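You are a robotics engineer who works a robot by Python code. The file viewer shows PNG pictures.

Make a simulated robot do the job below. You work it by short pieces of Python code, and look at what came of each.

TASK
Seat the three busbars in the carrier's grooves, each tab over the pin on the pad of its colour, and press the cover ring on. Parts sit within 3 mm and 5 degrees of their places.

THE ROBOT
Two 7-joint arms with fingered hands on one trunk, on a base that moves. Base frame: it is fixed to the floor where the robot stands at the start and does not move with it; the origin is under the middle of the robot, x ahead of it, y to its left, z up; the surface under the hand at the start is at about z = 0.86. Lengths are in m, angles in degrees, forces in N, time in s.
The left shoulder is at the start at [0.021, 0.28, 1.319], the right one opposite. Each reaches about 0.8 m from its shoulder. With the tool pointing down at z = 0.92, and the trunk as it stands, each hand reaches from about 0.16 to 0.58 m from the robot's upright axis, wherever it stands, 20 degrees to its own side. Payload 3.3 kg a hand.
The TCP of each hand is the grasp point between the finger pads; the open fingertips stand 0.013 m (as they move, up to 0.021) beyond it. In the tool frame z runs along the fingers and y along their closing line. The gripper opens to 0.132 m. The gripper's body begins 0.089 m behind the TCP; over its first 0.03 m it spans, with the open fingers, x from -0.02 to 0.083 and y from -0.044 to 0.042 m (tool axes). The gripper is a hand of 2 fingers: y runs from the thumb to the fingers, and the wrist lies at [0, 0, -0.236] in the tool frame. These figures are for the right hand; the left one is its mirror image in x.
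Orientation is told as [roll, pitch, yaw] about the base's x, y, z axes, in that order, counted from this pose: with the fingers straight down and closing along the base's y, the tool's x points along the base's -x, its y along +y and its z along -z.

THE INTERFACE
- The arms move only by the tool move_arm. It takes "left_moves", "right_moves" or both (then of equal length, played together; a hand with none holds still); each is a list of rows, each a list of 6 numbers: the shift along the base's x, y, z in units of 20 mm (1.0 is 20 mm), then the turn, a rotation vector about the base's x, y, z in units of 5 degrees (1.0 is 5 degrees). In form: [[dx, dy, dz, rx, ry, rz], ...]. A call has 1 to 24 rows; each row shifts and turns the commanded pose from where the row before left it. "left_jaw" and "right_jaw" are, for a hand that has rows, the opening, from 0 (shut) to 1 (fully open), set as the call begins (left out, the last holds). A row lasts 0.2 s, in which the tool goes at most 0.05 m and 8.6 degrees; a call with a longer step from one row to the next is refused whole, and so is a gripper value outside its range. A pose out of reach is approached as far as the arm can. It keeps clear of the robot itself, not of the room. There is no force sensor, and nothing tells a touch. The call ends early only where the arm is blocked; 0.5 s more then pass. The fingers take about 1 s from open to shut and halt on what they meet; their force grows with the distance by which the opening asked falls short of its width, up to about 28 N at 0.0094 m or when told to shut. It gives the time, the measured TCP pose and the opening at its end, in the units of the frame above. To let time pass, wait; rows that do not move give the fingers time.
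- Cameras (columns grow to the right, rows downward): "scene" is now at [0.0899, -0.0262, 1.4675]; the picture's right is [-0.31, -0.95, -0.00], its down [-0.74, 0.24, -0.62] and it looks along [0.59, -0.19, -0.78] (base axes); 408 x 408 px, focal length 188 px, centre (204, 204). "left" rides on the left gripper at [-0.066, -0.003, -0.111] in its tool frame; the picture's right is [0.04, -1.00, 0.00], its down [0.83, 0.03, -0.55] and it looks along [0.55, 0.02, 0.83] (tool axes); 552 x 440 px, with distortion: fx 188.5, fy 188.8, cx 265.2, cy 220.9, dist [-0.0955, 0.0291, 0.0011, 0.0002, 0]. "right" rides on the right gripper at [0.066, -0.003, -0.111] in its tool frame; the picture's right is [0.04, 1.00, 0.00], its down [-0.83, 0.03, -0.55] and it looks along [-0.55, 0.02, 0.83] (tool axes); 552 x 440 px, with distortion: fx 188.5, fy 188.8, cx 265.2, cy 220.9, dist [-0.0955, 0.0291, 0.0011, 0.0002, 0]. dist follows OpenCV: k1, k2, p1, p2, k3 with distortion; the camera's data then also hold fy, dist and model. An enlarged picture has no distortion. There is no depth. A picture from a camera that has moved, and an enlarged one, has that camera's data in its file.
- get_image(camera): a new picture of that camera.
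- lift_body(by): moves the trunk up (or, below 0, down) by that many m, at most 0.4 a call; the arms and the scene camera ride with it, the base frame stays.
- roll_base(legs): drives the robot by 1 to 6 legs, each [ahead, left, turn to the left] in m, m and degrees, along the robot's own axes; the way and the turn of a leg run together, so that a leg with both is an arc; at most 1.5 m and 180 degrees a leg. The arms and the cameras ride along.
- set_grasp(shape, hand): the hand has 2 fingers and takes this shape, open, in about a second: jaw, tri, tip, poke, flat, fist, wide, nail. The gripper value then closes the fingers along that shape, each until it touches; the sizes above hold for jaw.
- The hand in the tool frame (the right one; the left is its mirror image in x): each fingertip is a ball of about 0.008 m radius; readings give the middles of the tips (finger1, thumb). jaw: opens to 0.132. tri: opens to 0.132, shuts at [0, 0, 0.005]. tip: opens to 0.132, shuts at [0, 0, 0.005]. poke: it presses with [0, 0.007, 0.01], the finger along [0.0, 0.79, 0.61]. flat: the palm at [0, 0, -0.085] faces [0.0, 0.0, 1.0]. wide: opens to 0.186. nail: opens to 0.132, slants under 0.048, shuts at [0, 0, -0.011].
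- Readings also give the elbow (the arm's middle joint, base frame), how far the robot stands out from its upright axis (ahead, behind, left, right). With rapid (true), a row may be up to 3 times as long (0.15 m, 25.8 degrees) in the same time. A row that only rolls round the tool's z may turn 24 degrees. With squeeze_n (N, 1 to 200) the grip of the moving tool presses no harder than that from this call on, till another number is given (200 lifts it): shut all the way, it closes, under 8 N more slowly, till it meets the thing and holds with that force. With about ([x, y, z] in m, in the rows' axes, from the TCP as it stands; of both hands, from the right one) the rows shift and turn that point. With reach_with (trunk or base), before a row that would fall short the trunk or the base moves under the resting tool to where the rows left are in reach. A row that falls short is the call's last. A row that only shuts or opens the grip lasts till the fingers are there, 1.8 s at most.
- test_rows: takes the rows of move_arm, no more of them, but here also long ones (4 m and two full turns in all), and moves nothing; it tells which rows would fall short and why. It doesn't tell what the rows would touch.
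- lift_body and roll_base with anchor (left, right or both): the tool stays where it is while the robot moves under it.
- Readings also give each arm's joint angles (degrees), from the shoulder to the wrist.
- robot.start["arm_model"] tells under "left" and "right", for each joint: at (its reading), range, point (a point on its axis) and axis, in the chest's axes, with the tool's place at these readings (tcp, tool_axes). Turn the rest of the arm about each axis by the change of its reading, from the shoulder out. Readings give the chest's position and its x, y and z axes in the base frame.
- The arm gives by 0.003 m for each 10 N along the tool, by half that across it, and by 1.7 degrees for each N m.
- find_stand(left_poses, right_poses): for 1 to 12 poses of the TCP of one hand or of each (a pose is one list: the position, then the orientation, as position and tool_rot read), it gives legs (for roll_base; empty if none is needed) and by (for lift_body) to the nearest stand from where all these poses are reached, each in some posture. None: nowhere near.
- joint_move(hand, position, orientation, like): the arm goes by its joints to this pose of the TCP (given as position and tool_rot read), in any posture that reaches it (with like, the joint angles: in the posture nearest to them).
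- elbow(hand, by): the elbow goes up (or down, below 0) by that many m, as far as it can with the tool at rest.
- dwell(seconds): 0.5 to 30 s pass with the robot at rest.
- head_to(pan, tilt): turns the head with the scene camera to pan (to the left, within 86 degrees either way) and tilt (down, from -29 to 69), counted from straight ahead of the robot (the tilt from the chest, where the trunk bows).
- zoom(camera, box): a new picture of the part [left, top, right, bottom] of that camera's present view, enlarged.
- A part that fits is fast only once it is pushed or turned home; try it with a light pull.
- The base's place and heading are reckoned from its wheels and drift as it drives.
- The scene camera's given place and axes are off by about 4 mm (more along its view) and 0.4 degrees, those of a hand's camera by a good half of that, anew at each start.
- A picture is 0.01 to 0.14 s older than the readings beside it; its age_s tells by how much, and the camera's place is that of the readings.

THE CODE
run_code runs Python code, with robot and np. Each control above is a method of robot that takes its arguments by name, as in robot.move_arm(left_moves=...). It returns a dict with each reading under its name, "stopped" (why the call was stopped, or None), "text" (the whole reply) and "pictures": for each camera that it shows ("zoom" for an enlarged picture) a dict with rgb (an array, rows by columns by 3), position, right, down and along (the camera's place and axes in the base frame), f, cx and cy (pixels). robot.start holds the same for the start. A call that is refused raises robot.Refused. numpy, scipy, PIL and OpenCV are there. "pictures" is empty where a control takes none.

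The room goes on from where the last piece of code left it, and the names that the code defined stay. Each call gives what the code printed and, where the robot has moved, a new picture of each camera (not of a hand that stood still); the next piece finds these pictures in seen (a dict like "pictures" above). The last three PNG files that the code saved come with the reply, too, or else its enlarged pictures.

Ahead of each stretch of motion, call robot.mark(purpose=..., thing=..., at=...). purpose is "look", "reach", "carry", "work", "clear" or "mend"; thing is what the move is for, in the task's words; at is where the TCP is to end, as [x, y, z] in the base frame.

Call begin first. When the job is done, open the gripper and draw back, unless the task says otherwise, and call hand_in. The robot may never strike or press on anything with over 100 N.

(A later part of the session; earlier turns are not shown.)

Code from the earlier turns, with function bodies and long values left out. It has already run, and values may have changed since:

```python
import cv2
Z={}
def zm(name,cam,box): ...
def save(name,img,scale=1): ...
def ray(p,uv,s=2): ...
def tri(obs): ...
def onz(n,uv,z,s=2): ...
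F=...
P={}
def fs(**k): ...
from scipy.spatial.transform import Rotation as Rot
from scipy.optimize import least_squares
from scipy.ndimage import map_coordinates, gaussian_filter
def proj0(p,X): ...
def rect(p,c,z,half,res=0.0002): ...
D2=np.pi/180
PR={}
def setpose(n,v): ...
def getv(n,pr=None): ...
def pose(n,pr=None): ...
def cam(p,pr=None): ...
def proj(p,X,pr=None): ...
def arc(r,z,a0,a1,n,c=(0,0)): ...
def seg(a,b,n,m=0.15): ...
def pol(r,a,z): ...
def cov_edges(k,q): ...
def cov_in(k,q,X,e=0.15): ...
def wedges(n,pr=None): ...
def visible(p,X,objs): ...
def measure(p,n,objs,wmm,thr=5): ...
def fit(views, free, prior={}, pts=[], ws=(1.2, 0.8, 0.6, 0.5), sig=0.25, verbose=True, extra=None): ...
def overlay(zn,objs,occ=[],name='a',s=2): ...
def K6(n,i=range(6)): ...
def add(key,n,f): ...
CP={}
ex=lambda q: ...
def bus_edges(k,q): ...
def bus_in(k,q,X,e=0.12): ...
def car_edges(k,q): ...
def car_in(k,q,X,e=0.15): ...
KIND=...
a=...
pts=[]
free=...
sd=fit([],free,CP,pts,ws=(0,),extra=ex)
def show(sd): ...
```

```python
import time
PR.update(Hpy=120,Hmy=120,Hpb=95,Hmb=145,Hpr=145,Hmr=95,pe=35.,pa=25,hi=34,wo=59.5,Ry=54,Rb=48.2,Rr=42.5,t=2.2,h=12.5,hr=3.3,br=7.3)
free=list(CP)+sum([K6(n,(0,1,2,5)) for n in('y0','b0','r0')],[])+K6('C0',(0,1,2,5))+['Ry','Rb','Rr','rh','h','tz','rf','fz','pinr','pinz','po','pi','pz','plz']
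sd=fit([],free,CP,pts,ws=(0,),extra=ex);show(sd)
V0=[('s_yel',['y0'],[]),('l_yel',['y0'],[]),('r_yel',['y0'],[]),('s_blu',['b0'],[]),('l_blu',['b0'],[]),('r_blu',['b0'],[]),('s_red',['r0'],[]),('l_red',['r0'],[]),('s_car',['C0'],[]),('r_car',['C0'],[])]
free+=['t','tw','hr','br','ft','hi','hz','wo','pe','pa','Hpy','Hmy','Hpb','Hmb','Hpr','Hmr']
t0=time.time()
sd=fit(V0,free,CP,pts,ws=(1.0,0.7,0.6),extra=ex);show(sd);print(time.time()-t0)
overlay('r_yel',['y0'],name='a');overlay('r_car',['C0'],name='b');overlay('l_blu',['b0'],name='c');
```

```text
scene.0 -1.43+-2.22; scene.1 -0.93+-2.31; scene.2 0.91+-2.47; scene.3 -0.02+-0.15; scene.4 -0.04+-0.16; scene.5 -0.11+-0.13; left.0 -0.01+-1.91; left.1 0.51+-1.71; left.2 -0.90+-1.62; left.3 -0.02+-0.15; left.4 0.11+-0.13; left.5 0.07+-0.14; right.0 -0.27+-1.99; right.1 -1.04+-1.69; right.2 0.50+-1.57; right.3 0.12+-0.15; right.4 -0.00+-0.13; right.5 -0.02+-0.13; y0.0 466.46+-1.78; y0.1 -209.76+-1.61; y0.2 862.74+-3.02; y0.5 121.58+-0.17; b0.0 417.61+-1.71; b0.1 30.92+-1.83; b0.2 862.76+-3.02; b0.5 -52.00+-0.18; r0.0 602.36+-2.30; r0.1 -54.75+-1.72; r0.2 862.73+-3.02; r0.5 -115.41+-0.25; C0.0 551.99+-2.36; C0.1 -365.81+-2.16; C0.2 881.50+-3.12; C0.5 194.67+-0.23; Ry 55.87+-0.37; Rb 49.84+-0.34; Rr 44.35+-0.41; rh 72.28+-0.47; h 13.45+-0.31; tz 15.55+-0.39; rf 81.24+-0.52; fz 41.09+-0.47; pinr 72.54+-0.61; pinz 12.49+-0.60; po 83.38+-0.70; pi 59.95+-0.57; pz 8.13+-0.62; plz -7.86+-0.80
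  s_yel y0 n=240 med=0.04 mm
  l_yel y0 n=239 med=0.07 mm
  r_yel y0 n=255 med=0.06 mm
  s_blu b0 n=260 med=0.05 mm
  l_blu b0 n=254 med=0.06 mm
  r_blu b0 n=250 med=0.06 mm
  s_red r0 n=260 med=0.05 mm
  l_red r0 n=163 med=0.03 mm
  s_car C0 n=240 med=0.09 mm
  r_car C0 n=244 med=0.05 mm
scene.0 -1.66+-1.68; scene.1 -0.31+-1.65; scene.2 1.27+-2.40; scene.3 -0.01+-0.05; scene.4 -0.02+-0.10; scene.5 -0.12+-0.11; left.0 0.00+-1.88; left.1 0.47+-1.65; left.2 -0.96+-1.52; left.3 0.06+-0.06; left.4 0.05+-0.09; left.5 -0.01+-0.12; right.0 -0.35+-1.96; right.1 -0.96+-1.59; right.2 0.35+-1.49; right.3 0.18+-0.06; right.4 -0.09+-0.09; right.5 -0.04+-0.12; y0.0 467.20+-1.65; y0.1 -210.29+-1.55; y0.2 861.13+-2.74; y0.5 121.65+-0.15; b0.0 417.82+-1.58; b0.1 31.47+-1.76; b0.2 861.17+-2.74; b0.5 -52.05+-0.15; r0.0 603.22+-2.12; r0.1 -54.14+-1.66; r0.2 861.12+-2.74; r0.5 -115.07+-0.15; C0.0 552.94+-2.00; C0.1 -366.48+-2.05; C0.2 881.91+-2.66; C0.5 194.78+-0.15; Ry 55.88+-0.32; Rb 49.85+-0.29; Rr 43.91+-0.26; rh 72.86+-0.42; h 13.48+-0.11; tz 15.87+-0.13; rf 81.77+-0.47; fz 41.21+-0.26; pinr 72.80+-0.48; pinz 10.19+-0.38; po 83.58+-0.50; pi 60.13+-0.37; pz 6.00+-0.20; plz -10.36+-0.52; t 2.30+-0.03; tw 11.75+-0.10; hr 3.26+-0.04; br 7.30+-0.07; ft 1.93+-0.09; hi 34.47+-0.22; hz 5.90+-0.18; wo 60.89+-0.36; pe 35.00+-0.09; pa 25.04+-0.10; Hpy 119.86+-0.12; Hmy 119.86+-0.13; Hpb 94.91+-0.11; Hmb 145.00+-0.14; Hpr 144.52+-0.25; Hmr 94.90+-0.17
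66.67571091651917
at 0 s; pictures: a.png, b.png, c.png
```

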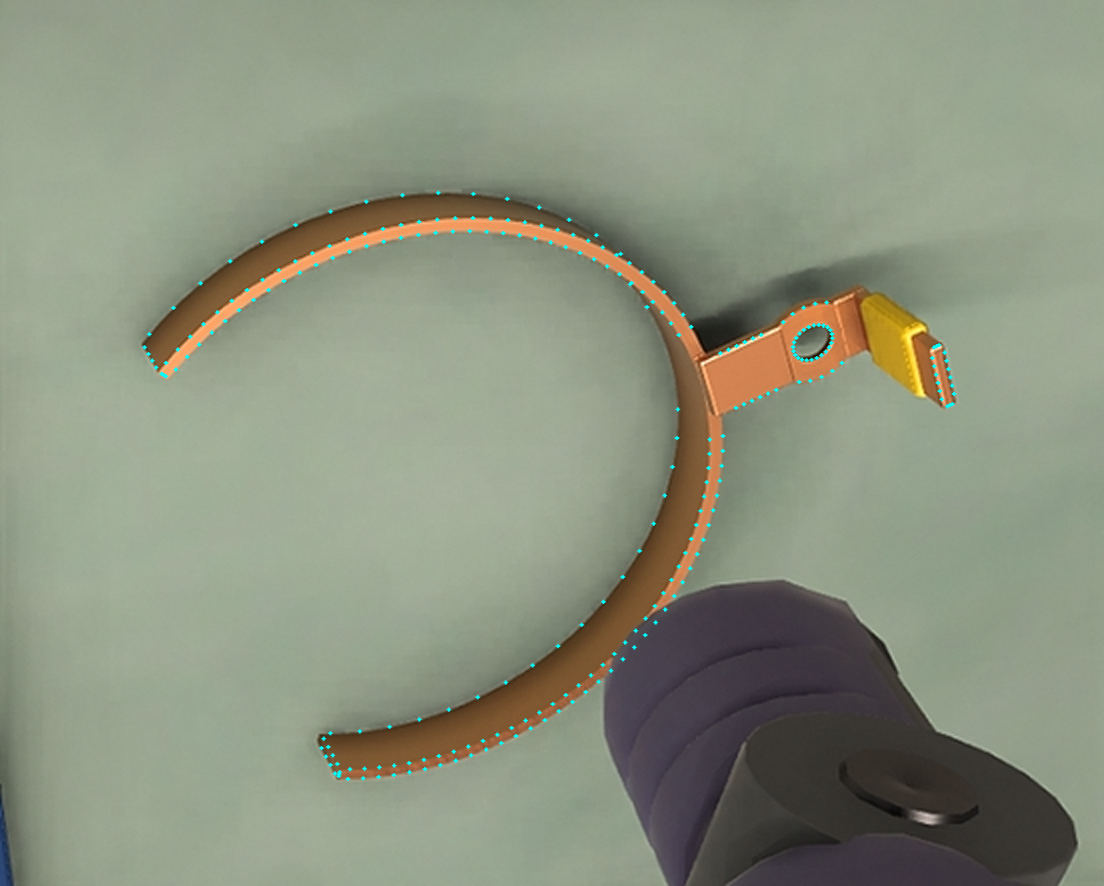

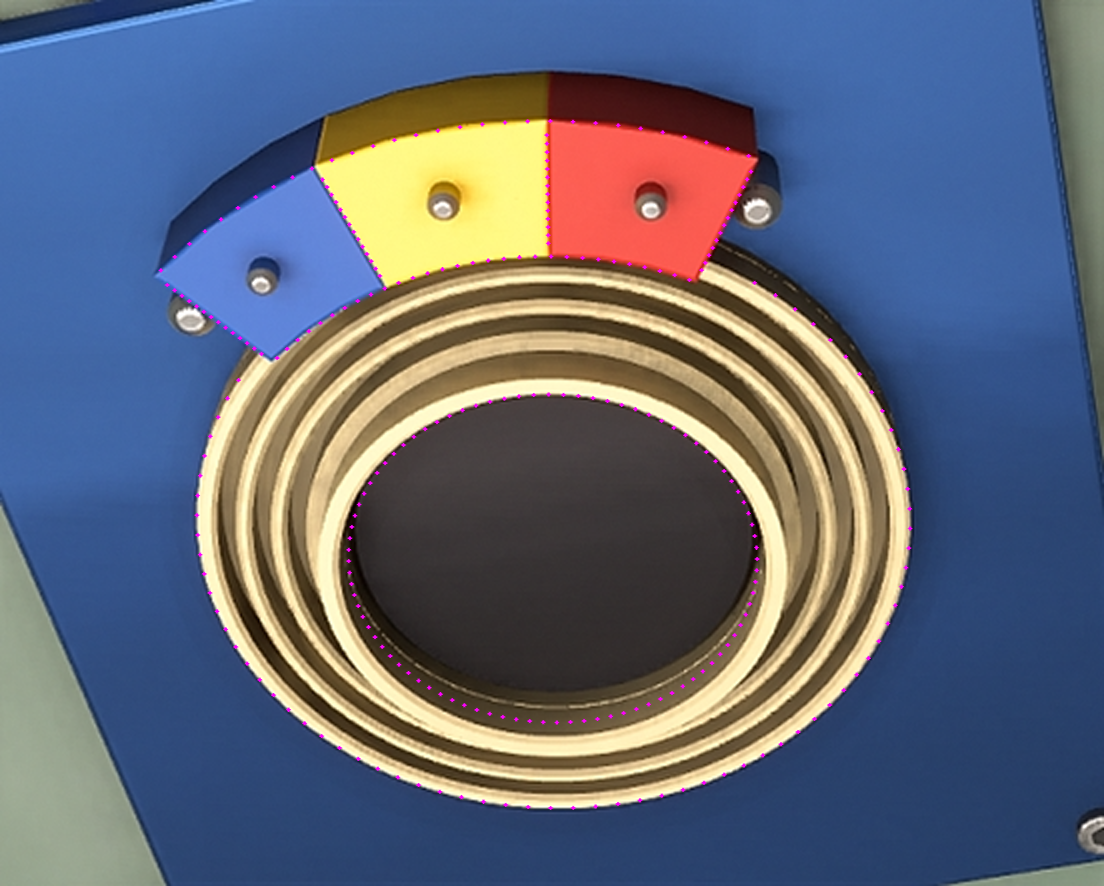

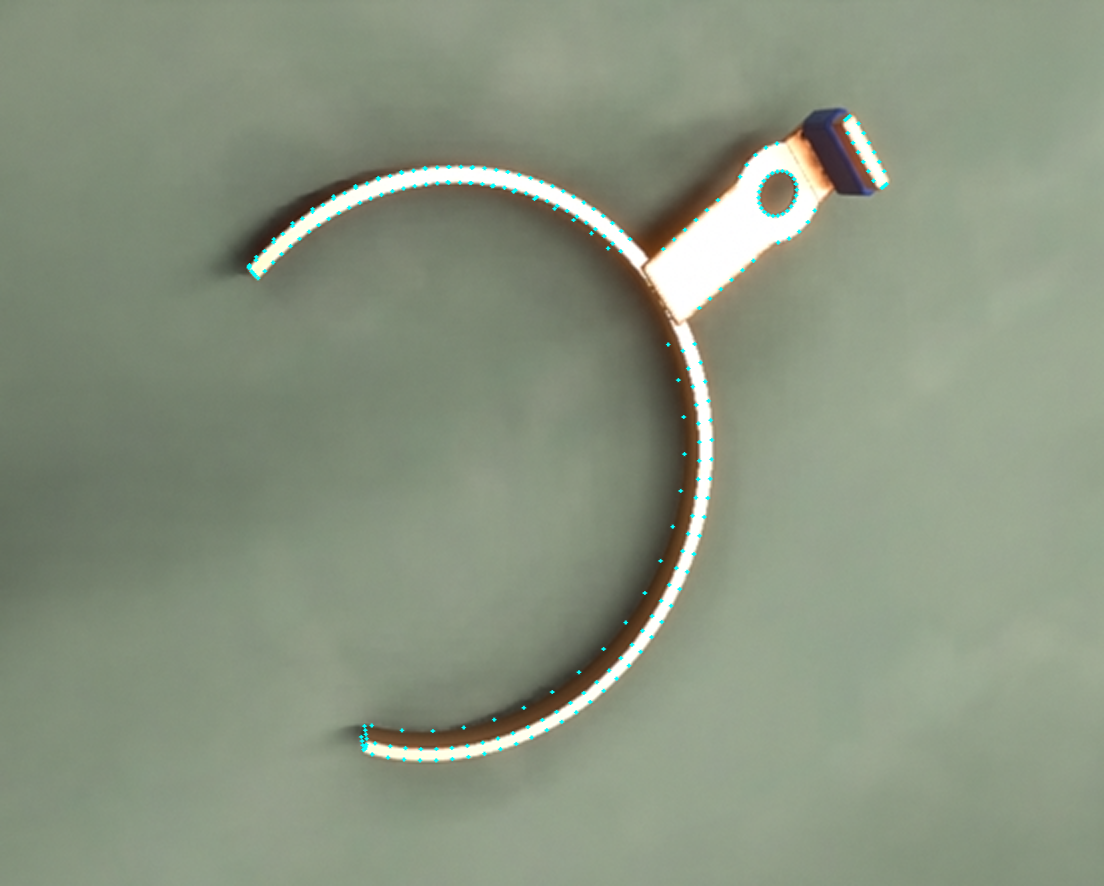

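```python
def fit(views,free,prior={},pts=[],ws=(1.2,0.8,0.6,0.5),sig=0.2,verbose=True,extra=None,its=2):
    for w in ws:
        ms=[]
        if w>0:
            for zn,objs,occ in views:
                for n in objs:
                    m=measure(Z[zn],n,list(objs)+list(occ),w)
                    if len(m[0]): ms.append((zn,n)+m)
        ne=sum(len(m[2]) for m in ms)
        def res(x,split=False):
            pr=dict(PR);pr.update(zip(free,x));out=[];cache={}
            for zn,n,idx,M,N,sc in ms:
                if n not in cache: cache[n]=wedges(n,pr)[0]
                out.append(((proj(Z[zn],cache[n][idx],pr)-M)*N).sum(1)/sc)
            if split: return out
            for zn,n,f,uv in pts:
                R,t=pose(n,pr);out.append((proj(Z[zn],R@np.array(f(pr))+t,pr)-np.array(uv)/2)/1.0)
            out.append(np.array([(pr[k]-m)/s for k,(m,s) in prior.items()]))
            if extra: out.append(np.atleast_1d(extra(pr)))
            return np.concatenate(out)
        x=np.array([PR[k] for k in free])
        for it in range(its if w>0 else 6):
            r0=res(x);J=np.stack([(res(x+1e-3*e)-r0)/1e-3 for e in np.eye(len(x))],1);d=np.zeros(len(x))
            for k in range(8):
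                W=np.ones(len(r0));e=(r0+J@d)[:ne];sg=max(sig,w*0.3);W[:ne]=1/(1+(e/sg)**2)/0.4**2
                Hh=J.T@(J*W[:,None])+1e-6*np.eye(len(x));d=-np.linalg.solve(Hh,J.T@(W*r0))
            x=x+d
        PR.update(zip(free,map(float,x)))
    if verbose and ms:
        print('  '+'; '.join(f'{zn} {n} n={len(idx)} med={np.median(abs(e)):.2f}' for (zn,n,idx,*_),e in zip(ms,res(x,True))))
    return dict(zip(free,np.sqrt(np.diag(np.linalg.inv(Hh)))))
PR.update(hi=35.2,hz=9.5,Hpy=120,Hmy=120,Hpb=95,Hmb=145,Hpr=145,Hmr=95,pa=25,pe=35,Ry=56,Rb=50,Rr=44,rh=73,pinr=73)
free=[k for k in free if k not in('Hpy','Hmy','Hpb','Hmb','Hpr','Hmr','pa','pe','Ry','Rb','Rr','rh','pinr')]
t0=time.time()
sd=fit(V0,free,CP,pts,ws=(1.2,0.8,0.6),extra=ex);show(sd);print(time.time()-t0)
# cover
setpose('K0',[846,-320,PR['y0.2'],0,0,0])
def circ_pts(zn,L): return L
def cres(x):
    o=[]
    for zn,r,z,L in CL:
        for uv in L:
            R,oo=cam(Z[zn]);p=Z[zn];d=R@np.array([(uv[0]/2-p['cx'])/p['f'],(uv[1]/2-p['cy'])/p['f'],1]);X=oo+d*(PR['y0.2']+x[z]-oo[2])/d[2]
            o.append(np.hypot(X[0]-x[0],X[1]-x[1])-x[r])
    return o
CL=[('s_cov',2,5,[(266,376),(562,378),(412,279),(412,481-25)][:3]),('s_cov',3,5,[(217,380),(607,382),(412,488)]),('s_cov',4,6,[(137,405),(684,405),(410,233),(410,571)]),
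('r_cov',2,5,[(381,515),(733,513),(556,418),(556,625)]),('r_cov',3,5,[(327,510),(785,510),(556,380)]),('r_cov',4,6,[(238,470),(874,465),(556,284),(556,661)]),
('r_cov',7,8,[(556,537),(440,512),(675,510)]),('s_cov',7,8,[(410,341),(300,370),(520,372)])]
r=least_squares(cres,[846,-320,28,39,55,22,13,28,0]);print(np.round(r.x,1),np.round(r.fun,1))
PR.update(ci=r.x[2],cc=r.x[3],cf=r.x[4],cz=r.x[5],cfz=r.x[6]);PR['K0.0'],PR['K0.1']=r.x[:2]
overlay('r_cov',['K0'],name='a');overlay('r_car',['C0'],name='b');overlay('s_cov',['K0'],name='c');
```

```text
  s_yel y0 n=240 med=0.04; l_yel y0 n=239 med=0.07; r_yel y0 n=254 med=0.06; s_blu b0 n=260 med=0.04; l_blu b0 n=254 med=0.07; r_blu b0 n=250 med=0.06; s_red r0 n=260 med=0.05; l_red r0 n=164 med=0.03; s_car C0 n=274 med=0.06; r_car C0 n=276 med=0.03
scene.0 -1.68+-1.66; scene.1 -0.20+-1.52; scene.2 0.36+-1.47; scene.3 -0.02+-0.04; scene.4 -0.03+-0.09; scene.5 -0.12+-0.11; left.0 -0.51+-1.49; left.1 0.27+-1.52; left.2 -1.12+-1.49; left.3 0.07+-0.06; left.4 0.03+-0.09; left.5 -0.01+-0.12; right.0 -0.91+-1.47; right.1 -1.18+-1.54; right.2 0.47+-1.49; right.3 0.17+-0.05; right.4 -0.08+-0.08; right.5 -0.04+-0.12; y0.0 467.54+-1.48; y0.1 -210.37+-1.49; y0.2 860.16+-1.47; y0.5 121.65+-0.14; b0.0 418.07+-1.52; b0.1 31.98+-1.47; b0.2 860.20+-1.47; b0.5 -52.06+-0.14; r0.0 603.93+-1.49; r0.1 -53.91+-1.59; r0.2 860.16+-1.47; r0.5 -115.09+-0.15; C0.0 553.53+-1.58; C0.1 -366.91+-1.55; C0.2 880.97+-1.49; C0.5 194.79+-0.15; h 13.50+-0.07; tz 15.93+-0.09; rf 81.95+-0.05; fz 41.33+-0.10; pinz 10.22+-0.28; po 83.84+-0.10; pi 60.34+-0.09; pz 6.05+-0.14; plz -10.35+-0.51; t 2.31+-0.02; tw 11.79+-0.07; hr 3.27+-0.04; br 7.32+-0.05; ft 1.93+-0.08; hi 35.96+-0.04; hz 7.88+-0.10; wo 61.01+-0.06
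10.952871799468994
[ 853.  -320.7   33.1   43.5   60.9   17.3    9.3   34.4   -1.1] [-0.5  0.  -0.8  0.1 -0.4 -0.3  0.2 -0.3  0.8  0.1  0.3  0.2 -0.2  1.
  0.1 -0.4  0.8 -0.2 -0.1  0.1 -0.5 -0.3 -0.7  0.5  0.5 -0.3  0.3]
at 0 s; pictures: a.png, b.png, c.png
```

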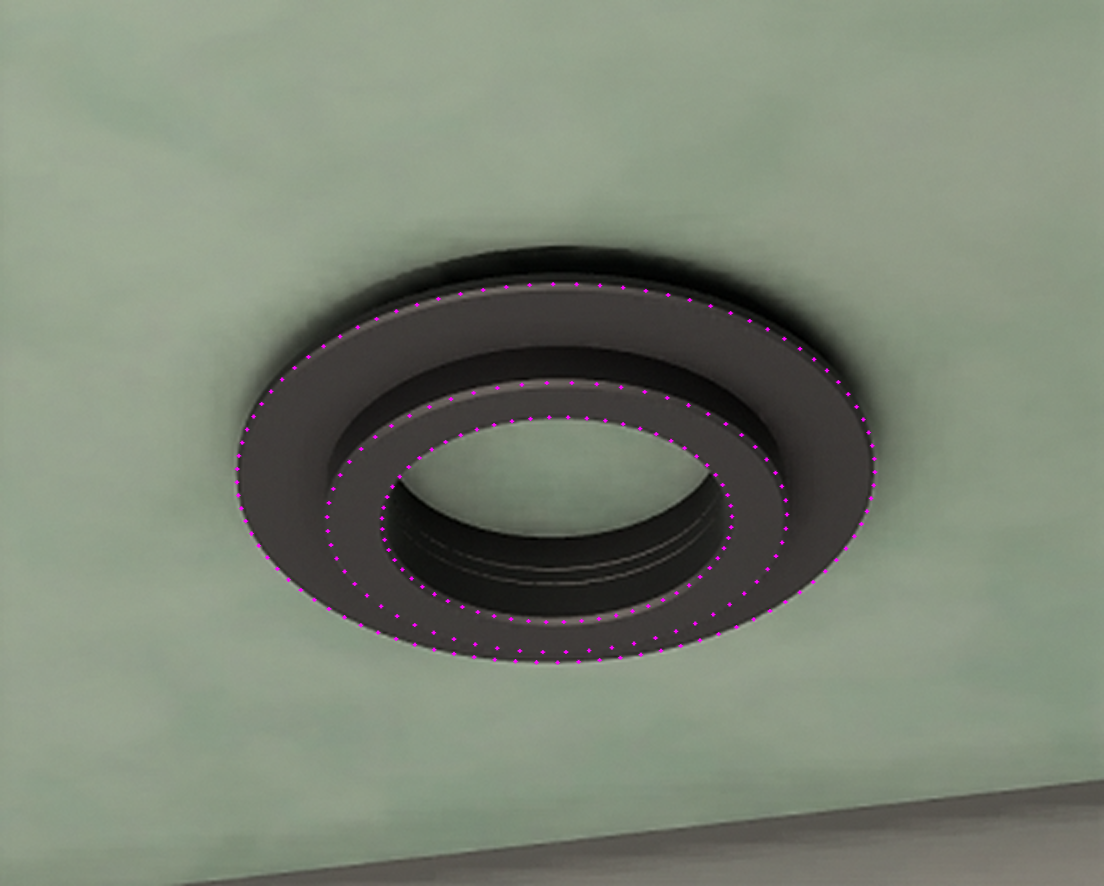

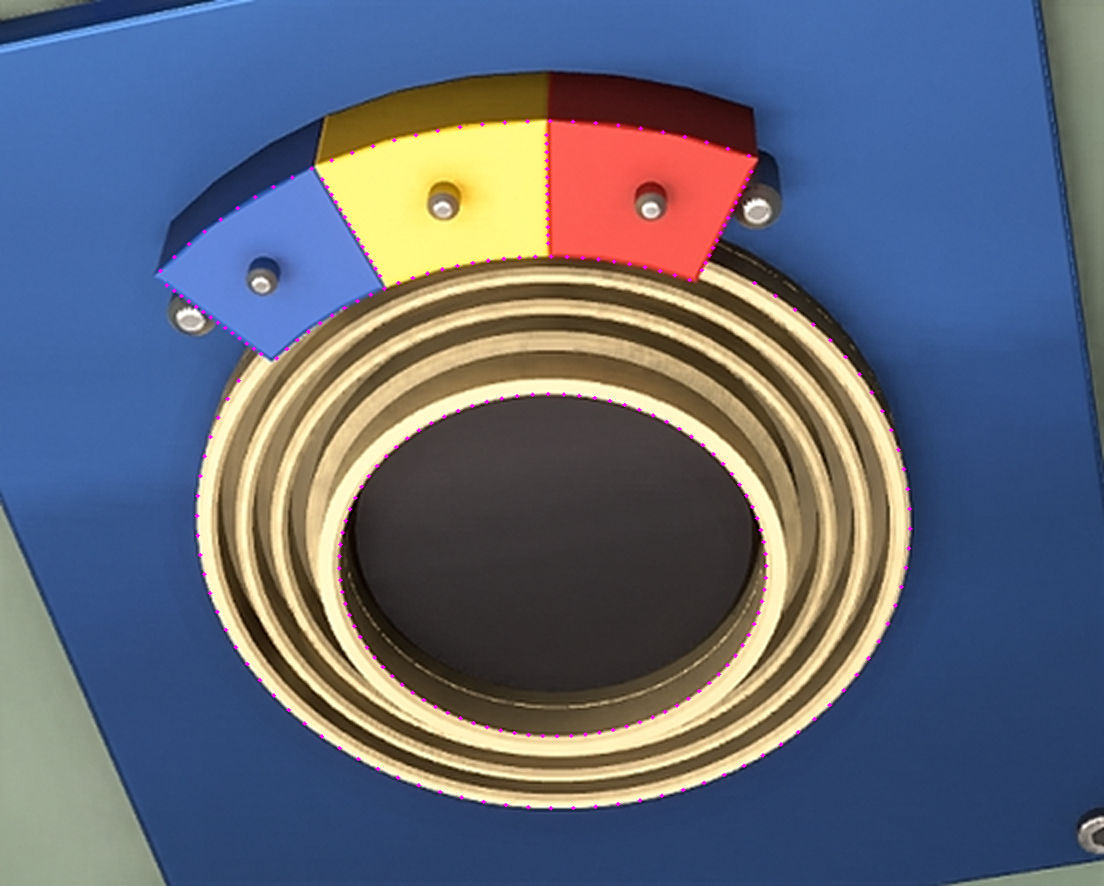

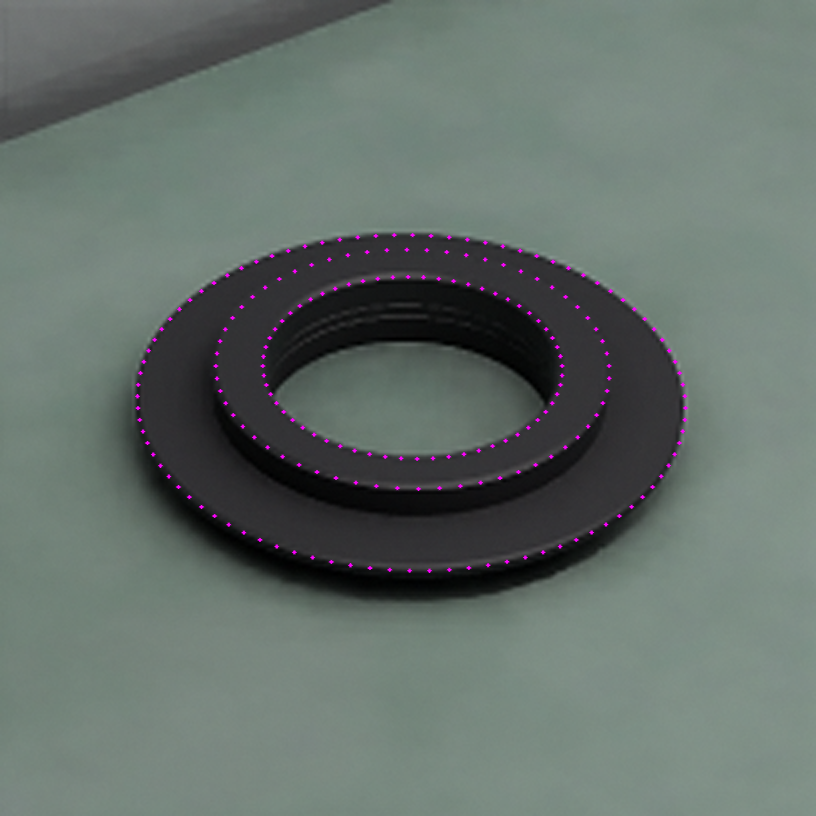

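```python
robot.mark(purpose='reach',thing='yellow busbar',at=[0.4245,-0.1406,0.888])
r=robot.roll_base(legs=[[0,0,22]]);print(r['text']);LAST=r
```

```text
clock: 1.4
left_position: [0.3522, 0.2083, 1.1188]
left_tool_rot: [0.0, 0.1, 21.4]
left_gripper_width: 0.1323
left_shape: jaw
left_fingertips: [[-0.0001, 0.0748, 0.0043], [0.0009, -0.0748, 0.0045]]
left_joint angles: [122.4, -3.5, -116.5, 81.3, -66.6, 35.8, -95.3]
left_elbow: [0.1654, 0.3183, 1.4632]
right_position: [0.4727, -0.2047, 1.1182]
right_tool_rot: [0.0, 0.3, 21.4]
right_gripper_width: 0.1318
right_shape: jaw
right_fingertips: [[0.0004, 0.074, 0.0048], [0.0004, -0.0747, 0.0054]]
right_joint angles: [-35.6, 141.3, 30.6, 111.8, -57.7, 29.6, 60.1]
right_elbow: [0.3342, -0.3588, 1.4946]
trunk travel left (down, up): [-0.6, 0.161]
robot x, y, heading: [-0.0011, -0.0004, 21.4]
stands out: [0.496, 0.296, 0.338, 0.527]
chest position: [0.0059, 0.0009, 1.3181]
chest axes: [[0.9308, 0.3654, -0.009], [-0.3654, 0.9308, 0.0006], [0.0086, 0.0028, 1.0]]
head pan, tilt: [-18.2, 51.1]
at 1 s; pictures: scene, right, left
```

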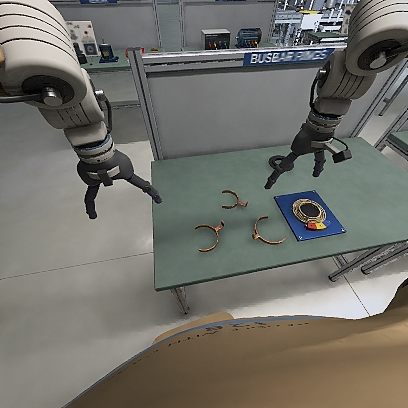

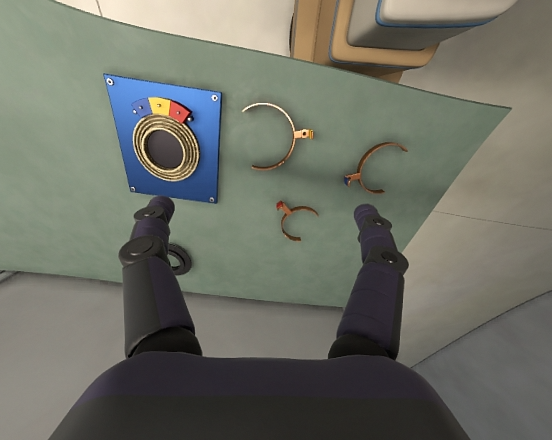

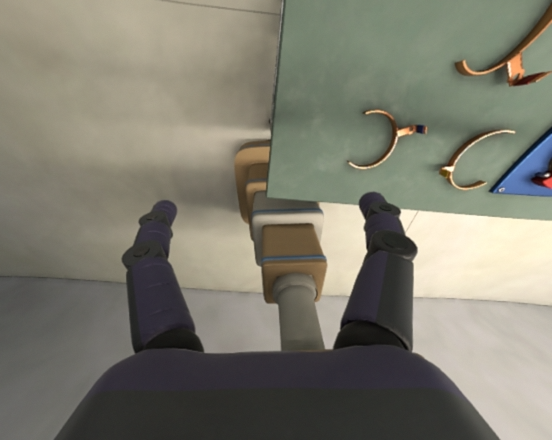

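```python
def cam(p,pr=None):
    v=getv(p['cam'],pr)
    if 'R0' not in p:
        R=np.stack([p['right'],p['down'],p['along']],1);U,_,Vt=np.linalg.svd(R);p['R0']=U@Vt
    R=p['R0']
    if p.get('nz'): v=v+getv(p['nz'],pr)
    o=np.array(p['position'])*1000+R@v[:3]
    R=R@Rot.from_rotvec(v[3:]*D2).as_matrix()
    if p.get('off'):
        w=getv(p['off'],pr);Rw=Rot.from_rotvec(w[3:]*D2).as_matrix(); o=Rw@o+w[:3]; R=Rw@R
    return R,o
def rawproj(p,X):
    R,o=cam(p);d=(np.asarray(X)-o)@R;x=d[...,0]/d[...,2];y=d[...,1]/d[...,2]
    if 'dist' in p:
        k1,k2,p1,p2,_=p['dist'];r2=x*x+y*y;f=1+k1*r2+k2*r2*r2
        x,y=x*f+2*p1*x*y+p2*(r2+2*x*x),y*f+p1*(r2+2*y*y)+2*p2*x*y
    return np.stack([p['cx']+p['f']*x,p['cy']+p.get('fy',p['f'])*y],-1)
def zq(name,c,box,nz=None):
    p=dict(robot.zoom(camera=c,box=[float(b) for b in box])['pictures']['zoom']);p['cam']=c
    if nz:
        p['nz']=nz
        if nz+'.0' not in PR: setpose(nz,[0]*6)
    Z[name]=p;return p
def zobj(name,c,X,nz=None,mar=0.12,cur=None):
    p=dict(cur or robot.get_image(camera=c)['pictures'][c]);p['cam']=c
    if isinstance(X,str): X=wedges(X)[0]
    uv=rawproj(p,X);H,W=p['rgb'].shape[:2];lo=uv.min(0);hi=uv.max(0);m=(hi-lo).max()*mar
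    box=[max(0,int(lo[0]-m)),max(0,int(lo[1]-m)),min(W,int(hi[0]+m+1)),min(H,int(hi[1]+m+1))]
    return zq(name,c,box,nz)
def NZ(*ns,a=0.3,b=0.08):
    return {f'{n}.{i}':(0,a if i<3 else b) for n in ns for i in range(6)}
setpose('o0',[0]*6)
for k,p in Z.items():
    p['off']='o0';p['nz']='n0'+p['cam'][0];setpose(p['nz'],[0]*6)
V1=[]
for c in('right','scene'):
    for n in('y0','b0','r0','C0'):
        zobj(f'{c[0]}1{n}',c,n,nz='n1'+c[0],cur=seen[c]);V1.append((f'{c[0]}1{n}',[n],[]))
overlay('r1y0',['y0'],name='a');overlay('r1C0',['C0'],name='b');overlay('s1r0',['r0'],name='c');
```

```text
at 1 s; pictures: a.png, b.png, c.png
```

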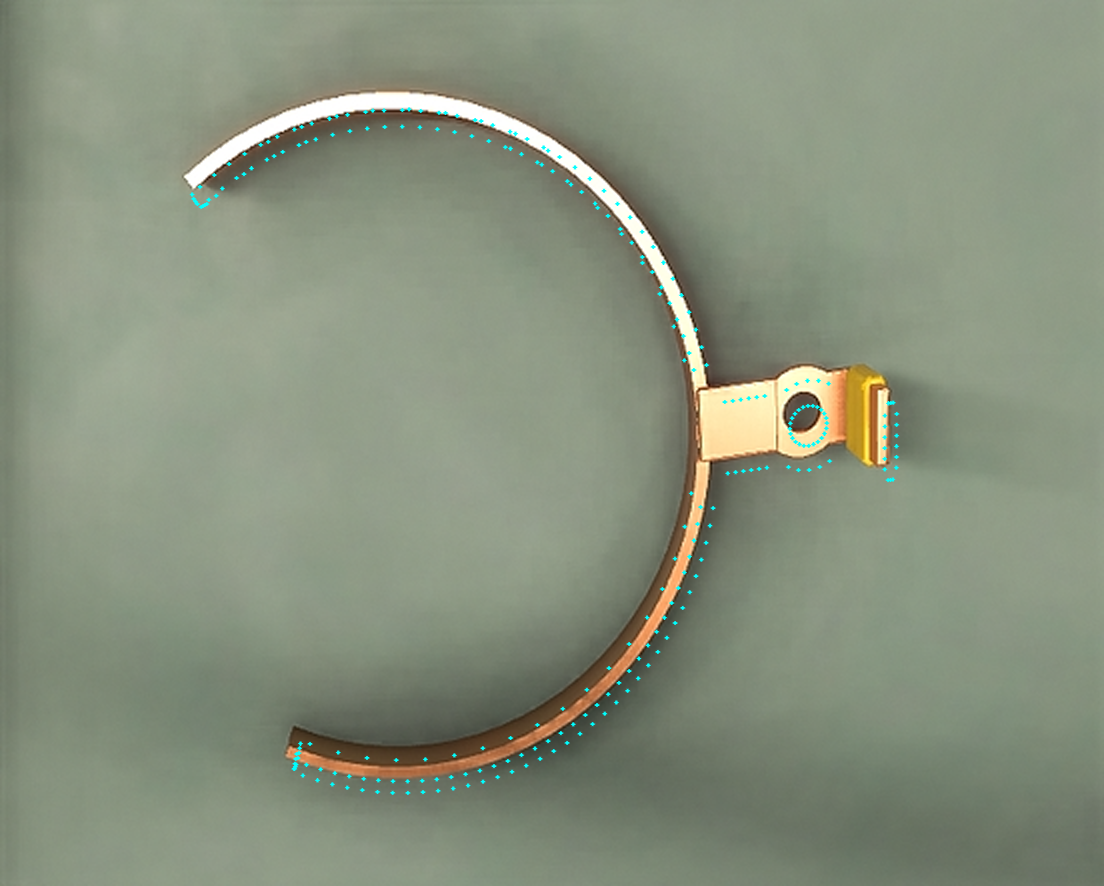

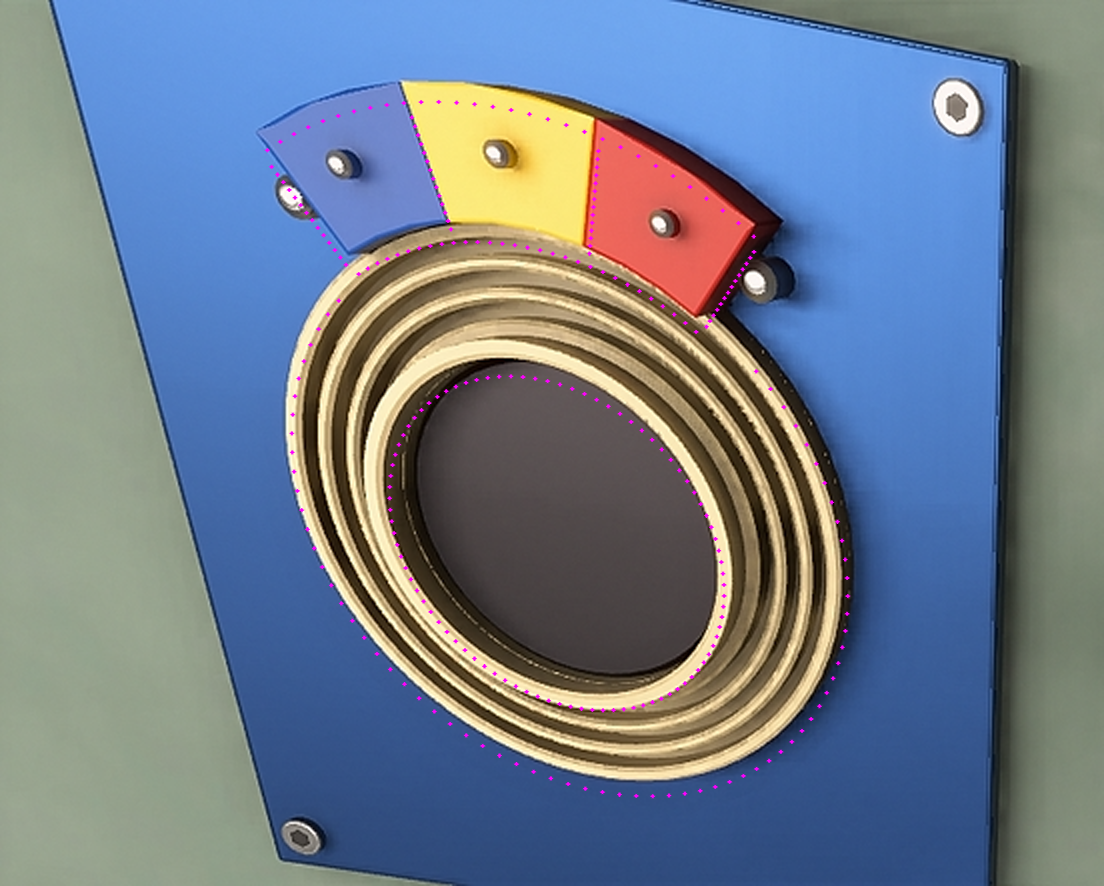

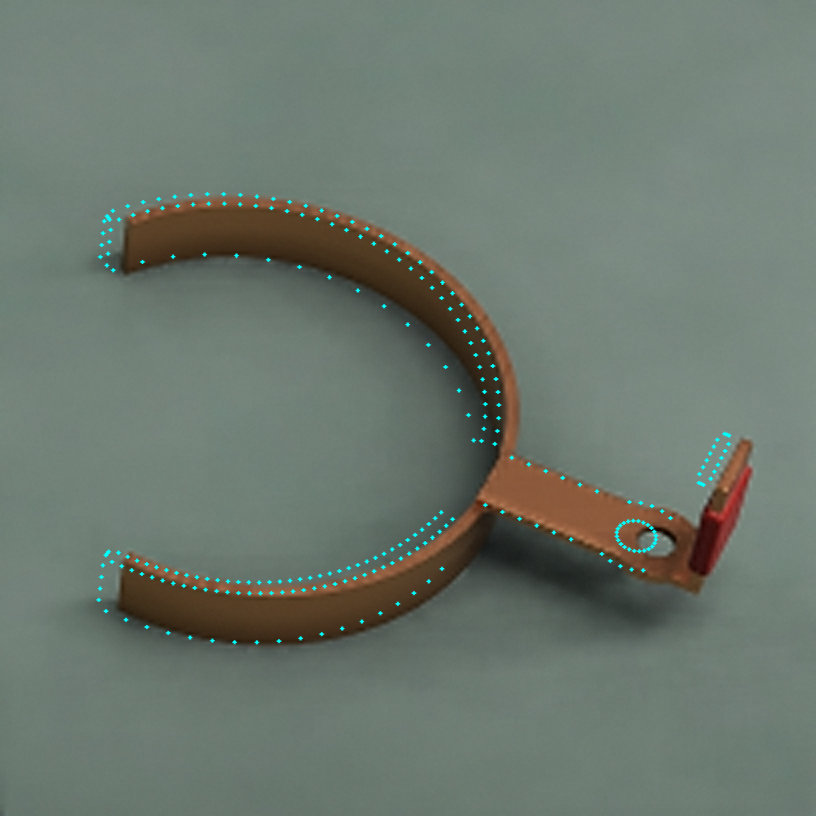

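```python
def coarse(zn,n,occ=[],rng=6,cap=25):
    p=Z[zn];X,T=wedges(n);v=visible(p,X,[n]+list(occ));X=X[v];T=T[v];uv=proj(p,X);tt=proj(p,X+0.1*T)-uv;tt/=np.linalg.norm(tt,axis=1)[:,None];N=np.stack([-tt[:,1],tt[:,0]],1)
    R,o=cam(p);sc=p['f']/np.median((X-o)@R[:,2]);sg=max(0.8,0.2*sc)
    g=p['rgb'].astype(np.float32);gx=gaussian_filter(g,(sg,sg,0),order=(0,1,0))*sg;gy=gaussian_filter(g,(sg,sg,0),order=(1,0,0))*sg
    H,W=g.shape[:2];best=(-1,None);S=np.arange(-rng,rng+.01,0.25)*sc
    for dx in S:
        i=np.clip((uv[None,:,0]+dx+0*S[:,None]).astype(int),0,W-1);j=np.clip((uv[None,:,1]+S[:,None]).astype(int),0,H-1)
        e=np.minimum(np.linalg.norm(gx[j,i]*N[None,:,0:1]+gy[j,i]*N[None,:,1:2],axis=-1),cap).mean(1);k=e.argmax()
        if e[k]>best[0]: best=(e[k],np.array([dx,S[k]]))
    Rn,tn=pose(n);sel=np.linspace(0,len(X)-1,8).astype(int)
    return [(zn,n,(lambda q,x=(X[i]-tn)@Rn:x),(uv[i]+best[1])*2) for i in sel],best[1]/sc,best[0]
p1=[]
for zn,(n,),_ in V1:
    a,s,e=coarse(zn,n);p1+=a;print(zn,np.round(s,1),round(float(e),1))
POS=sum([K6(n,(0,1,2,5)) for n in('y0','b0','r0','C0')],[])
pri={**CP,**NZ('n0s','n0l','n0r','n1s','n1r'),'o0.0':(0,4),'o0.1':(0,4),'o0.5':(0,.6)}
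free=list(pri)+POS
sd=fit([],free,pri,pts[:-2]+p1,ws=(0,),extra=ex)
DIM=['h','tz','rf','fz','po','pi','pz','t','tw','hr','br','ft','hi','hz','wo']
sd=fit(V0+V1,free+DIM,pri,[],ws=(0.9,0.6,0.5),extra=ex);show(sd)
overlay('r1y0',['y0'],name='a');overlay('r1C0',['C0'],name='b');overlay('s1r0',['r0'],name='c');
```

```text
r1y0 [-1.2 -2.8] 23.1
r1b0 [-2.  -1.5] 19.0
r1r0 [-2.5 -2.8] 16.8
r1C0 [-1.  -3.8] 24.1
s1y0 [2.8 1.5] 22.3
s1b0 [2.5 0.2] 20.3
s1r0 [3.5 0.5] 17.7
s1C0 [4.  2.2] 24.5
  s_yel y0 n=240 med=0.02; l_yel y0 n=239 med=0.09; r_yel y0 n=254 med=0.04; s_blu b0 n=260 med=0.03; l_blu b0 n=254 med=0.08; r_blu b0 n=250 med=0.06; s_red r0 n=260 med=0.04; l_red r0 n=162 med=0.03; s_car C0 n=274 med=0.05; r_car C0 n=276 med=0.04; r1y0 y0 n=262 med=0.03; r1b0 b0 n=245 med=0.04; r1r0 r0 n=237 med=0.04; r1C0 C0 n=275 med=0.04; s1y0 y0 n=234 med=0.03; s1b0 b0 n=261 med=0.03; s1r0 r0 n=258 med=0.05; s1C0 C0 n=275 med=0.04
scene.0 -1.51+-1.63; scene.1 0.19+-1.50; scene.2 1.04+-1.48; scene.3 0.02+-0.06; scene.4 -0.06+-0.11; scene.5 -0.14+-0.12; left.0 -0.27+-1.49; left.1 0.10+-1.52; left.2 -0.96+-1.50; left.3 0.07+-0.09; left.4 0.01+-0.11; left.5 -0.02+-0.13; right.0 -0.52+-1.46; right.1 -1.11+-1.54; right.2 -0.01+-1.49; right.3 0.07+-0.06; right.4 -0.14+-0.10; right.5 -0.08+-0.13; n0s.0 0.02+-0.28; n0s.1 0.09+-0.28; n0s.2 -0.11+-0.25; n0s.3 -0.00+-0.06; n0s.4 0.02+-0.06; n0s.5 0.03+-0.06; n0l.0 -0.01+-0.30; n0l.1 0.00+-0.30; n0l.2 -0.02+-0.30; n0l.3 0.01+-0.08; n0l.4 0.00+-0.08; n0l.5 -0.00+-0.08; n0r.0 -0.03+-0.27; n0r.1 -0.20+-0.27; n0r.2 0.55+-0.25; n0r.3 0.10+-0.06; n0r.4 0.01+-0.06; n0r.5 0.04+-0.06; n1s.0 -0.03+-0.28; n1s.1 -0.09+-0.28; n1s.2 0.12+-0.25; n1s.3 0.00+-0.06; n1s.4 -0.02+-0.06; n1s.5 -0.03+-0.06; n1r.0 0.02+-0.28; n1r.1 0.18+-0.27; n1r.2 -0.55+-0.25; n1r.3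 -0.09+-0.06; n1r.4 -0.03+-0.06; n1r.5 -0.05+-0.06; o0.0 0.28+-0.74; o0.1 0.45+-0.73; o0.5 -0.31+-0.06; y0.0 466.74+-1.57; y0.1 -212.46+-1.51; y0.2 859.86+-1.47; y0.5 121.37+-0.15; b0.0 418.58+-1.49; b0.1 30.09+-1.49; b0.2 859.86+-1.47; b0.5 -52.37+-0.15; r0.0 603.99+-1.49; r0.1 -56.78+-1.62; r0.2 859.83+-1.47; r0.5 -115.40+-0.15; C0.0 552.02+-1.75; C0.1 -369.43+-1.57; C0.2 880.58+-1.48; C0.5 194.52+-0.16; h 13.51+-0.05; tz 15.98+-0.07; rf 81.95+-0.04; fz 41.34+-0.09; po 83.85+-0.07; pi 60.37+-0.07; pz 6.04+-0.10; t 2.28+-0.02; tw 11.78+-0.06; hr 3.27+-0.03; br 7.32+-0.04; ft 1.90+-0.07; hi 35.96+-0.03; hz 7.88+-0.07; wo 61.02+-0.04
at 1 s; pictures: a.png, b.png, c.png
```

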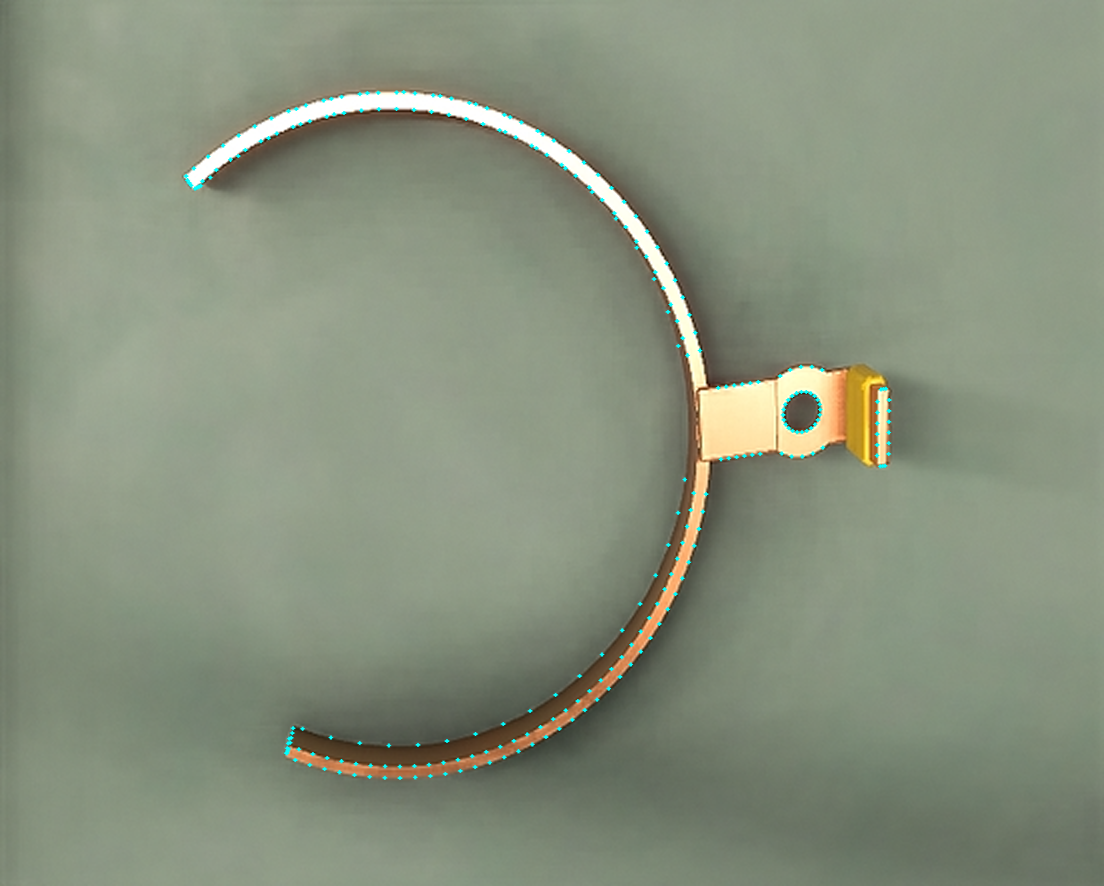

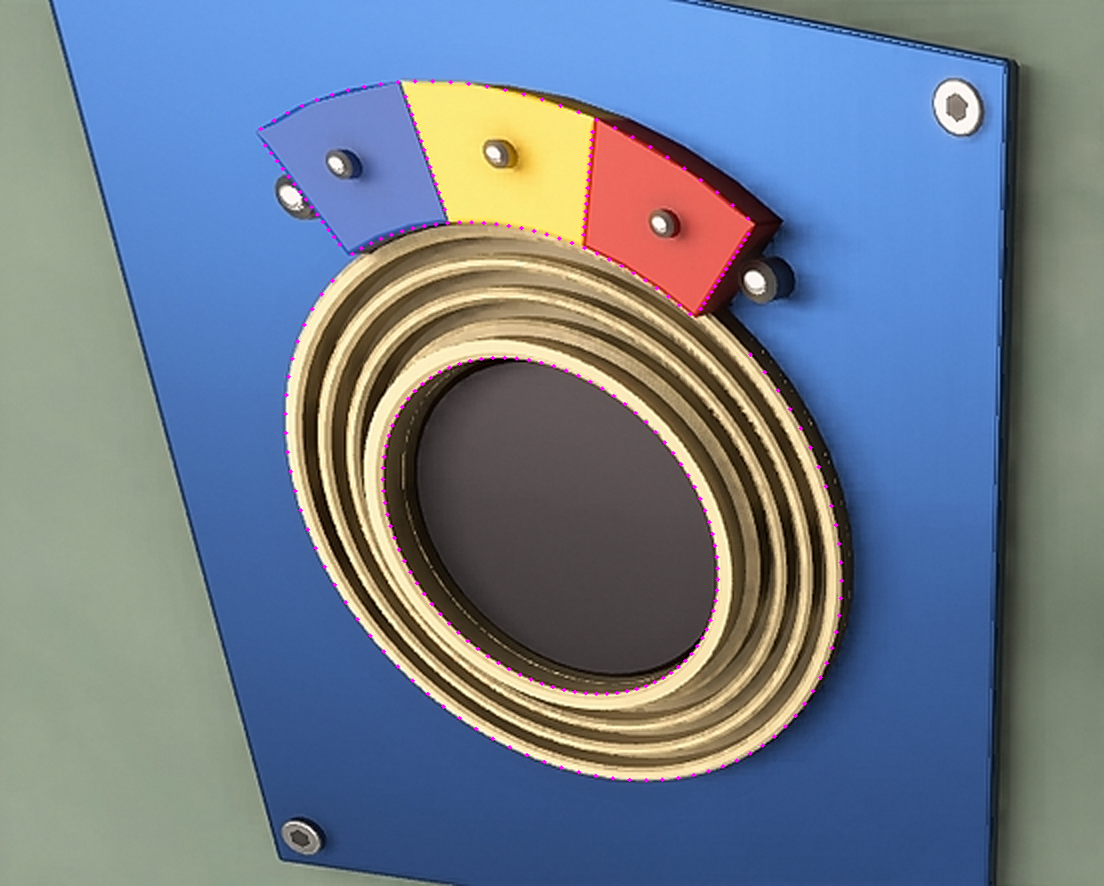

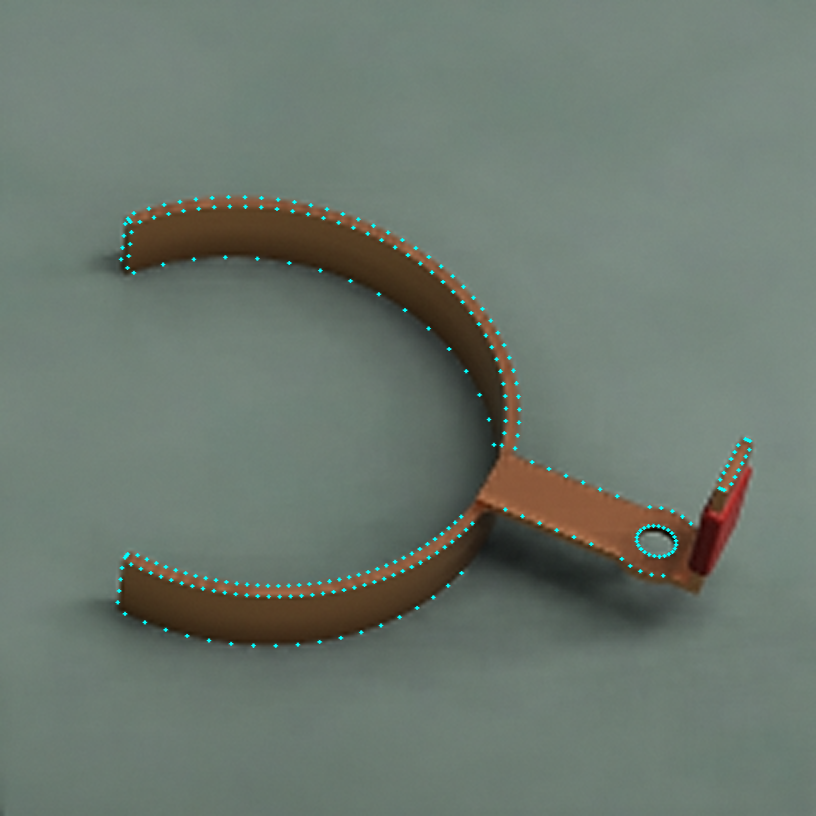

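```python
from scipy.spatial.transform import Slerp
FL=np.diag([-1.,1,-1])
def rpy(e): return Rot.from_euler('xyz',e,degrees=True)
def meas(r=None):
    r=r or LAST
    return np.array(r['right_position'])*1000,rpy(r['right_tool_rot'])
CMD=[meas()[0],rpy([0,0,21.4])]
def rows_for(poses,start=None):
    p,R=start or CMD;rows=[]
    for q,Q in poses:
        rows.append([*((q-p)/20),*((Q*R.inv()).as_rotvec()/D2/5)]);p,R=q,Q
    return [[float(v) for v in r] for r in rows]
def path(ways,n,start=None,ease=True):
    # smooth (Bezier) path from the commanded pose via control points; ways=[(pos,Rot),...]
    p0,R0=start or CMD;Ps=np.array([p0]+[w[0] for w in ways],float);Rs=[R0]+[w[1] for w in ways]
    rv=[np.zeros(3)]
    for a,b in zip(Rs[:-1],Rs[1:]): rv.append(rv[-1]+(b*a.inv()).as_rotvec())
    rv=np.array(rv);out=[]
    def bez(A,s):
        A=A.copy()
        while len(A)>1: A=A[:-1]*(1-s)+A[1:]*s
        return A[0]
    for i in range(1,n+1):
        s=i/n
        if ease: s=0.5*s+0.5*(3*s*s-2*s**3)
        out.append((bez(Ps,s),Rot.from_rotvec(bez(rv,s))*R0))
    out[-1]=(Ps[-1],Rs[-1]);return out
def run(poses,jaw=None,**k):
    global LAST,CMD
    rows=rows_for(poses);kw=dict(right_moves=rows,**k)
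    if jaw is not None: kw['right_jaw']=float(jaw)
    r=robot.move_arm(**kw);LAST=r;CMD=[np.array(poses[-1][0],float),poses[-1][1]]
    p,R=meas(r)
    print('t',r['clock'],'stopped',r['stopped'],'pos',np.round(p,1),'rot',r['right_tool_rot'],'err',np.round(p-CMD[0],1),np.round((R*CMD[1].inv()).as_rotvec()/D2,2),'w',r['right_gripper_width'],'tips',r['right_fingertips'],'J',r['right_joint angles'])
    return r
def test(poses,start=None):
    print(robot.test_rows(right_moves=rows_for(poses,start))['text'])
def lpt(n,x): R,t=pose(n);return R@np.array(x,float)+t
def grasp_pose(n,z=35.): return lpt(n,[PR['rf'],0,z]),rpy([0,0,PR[n+'.5']-90])
def seat_yaw(k): return PR['C0.5']+{'y':0,'b':25,'r':-25}[k]
def seat_grasp(k,z=35.):
    a=seat_yaw(k);return np.array([PR['C0.0'],PR['C0.1'],PR['C0.2']+PR['pz']-PR['h']+z])+pol(PR['rf'],a,0),rpy([0,0,a-90])
UP=np.array([0,0,1.])
# reach check of the whole busbar sequence (nothing moves)
seq=[]
for k in'ybr':
    g,G=grasp_pose(k+'0');s,Sg=seat_grasp(k)
    seq+=[(g+50*UP,G),(g,G),(g+50*UP,G),(s+40*UP,Sg),(s,Sg),(s+50*UP,Sg)]
test(seq)
g,G=grasp_pose('y0');print(g,G.as_euler('xyz',degrees=True))
robot.mark(purpose='reach',thing='yellow busbar',at=(g/1000).tolist())
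r=run(path([(g+110*UP,G),(g+35*UP,G)],9),jaw=0.2)
```

```text
right hand would fall short: row 1, 2, 3, 7, 8, 9, 10, 13, 14, 15, 16 (row 1: joint 1, 2 at its end (1 is at the shoulder); short by 0.018 m and 1.0 degrees; another posture of the arm reaches the last pose; with reach_with the robot looks for a place from which the rows are in reach)
right fingertips at the last pose, as now bent (base frame): [[0.396, -0.341, 0.954], [0.542, -0.368, 0.954]]
[ 424.07632889 -142.48984145  894.85886404] [ 0.          0.         31.37404306]
t 4.0 stopped None pos [ 423.4 -144.8  965.9] rot [0.1, 0.0, 30.7] err [-0.7 -2.3 36. ] [ 0.09  0.05 -0.67] w 0.026 tips [[-0.0004, 0.0205, 0.0042], [0.0004, -0.0208, 0.0048]] J [-65.0, 147.0, 39.3, 116.8, -48.7, 3.3, 66.4]
at 4 s; pictures: scene, right
```

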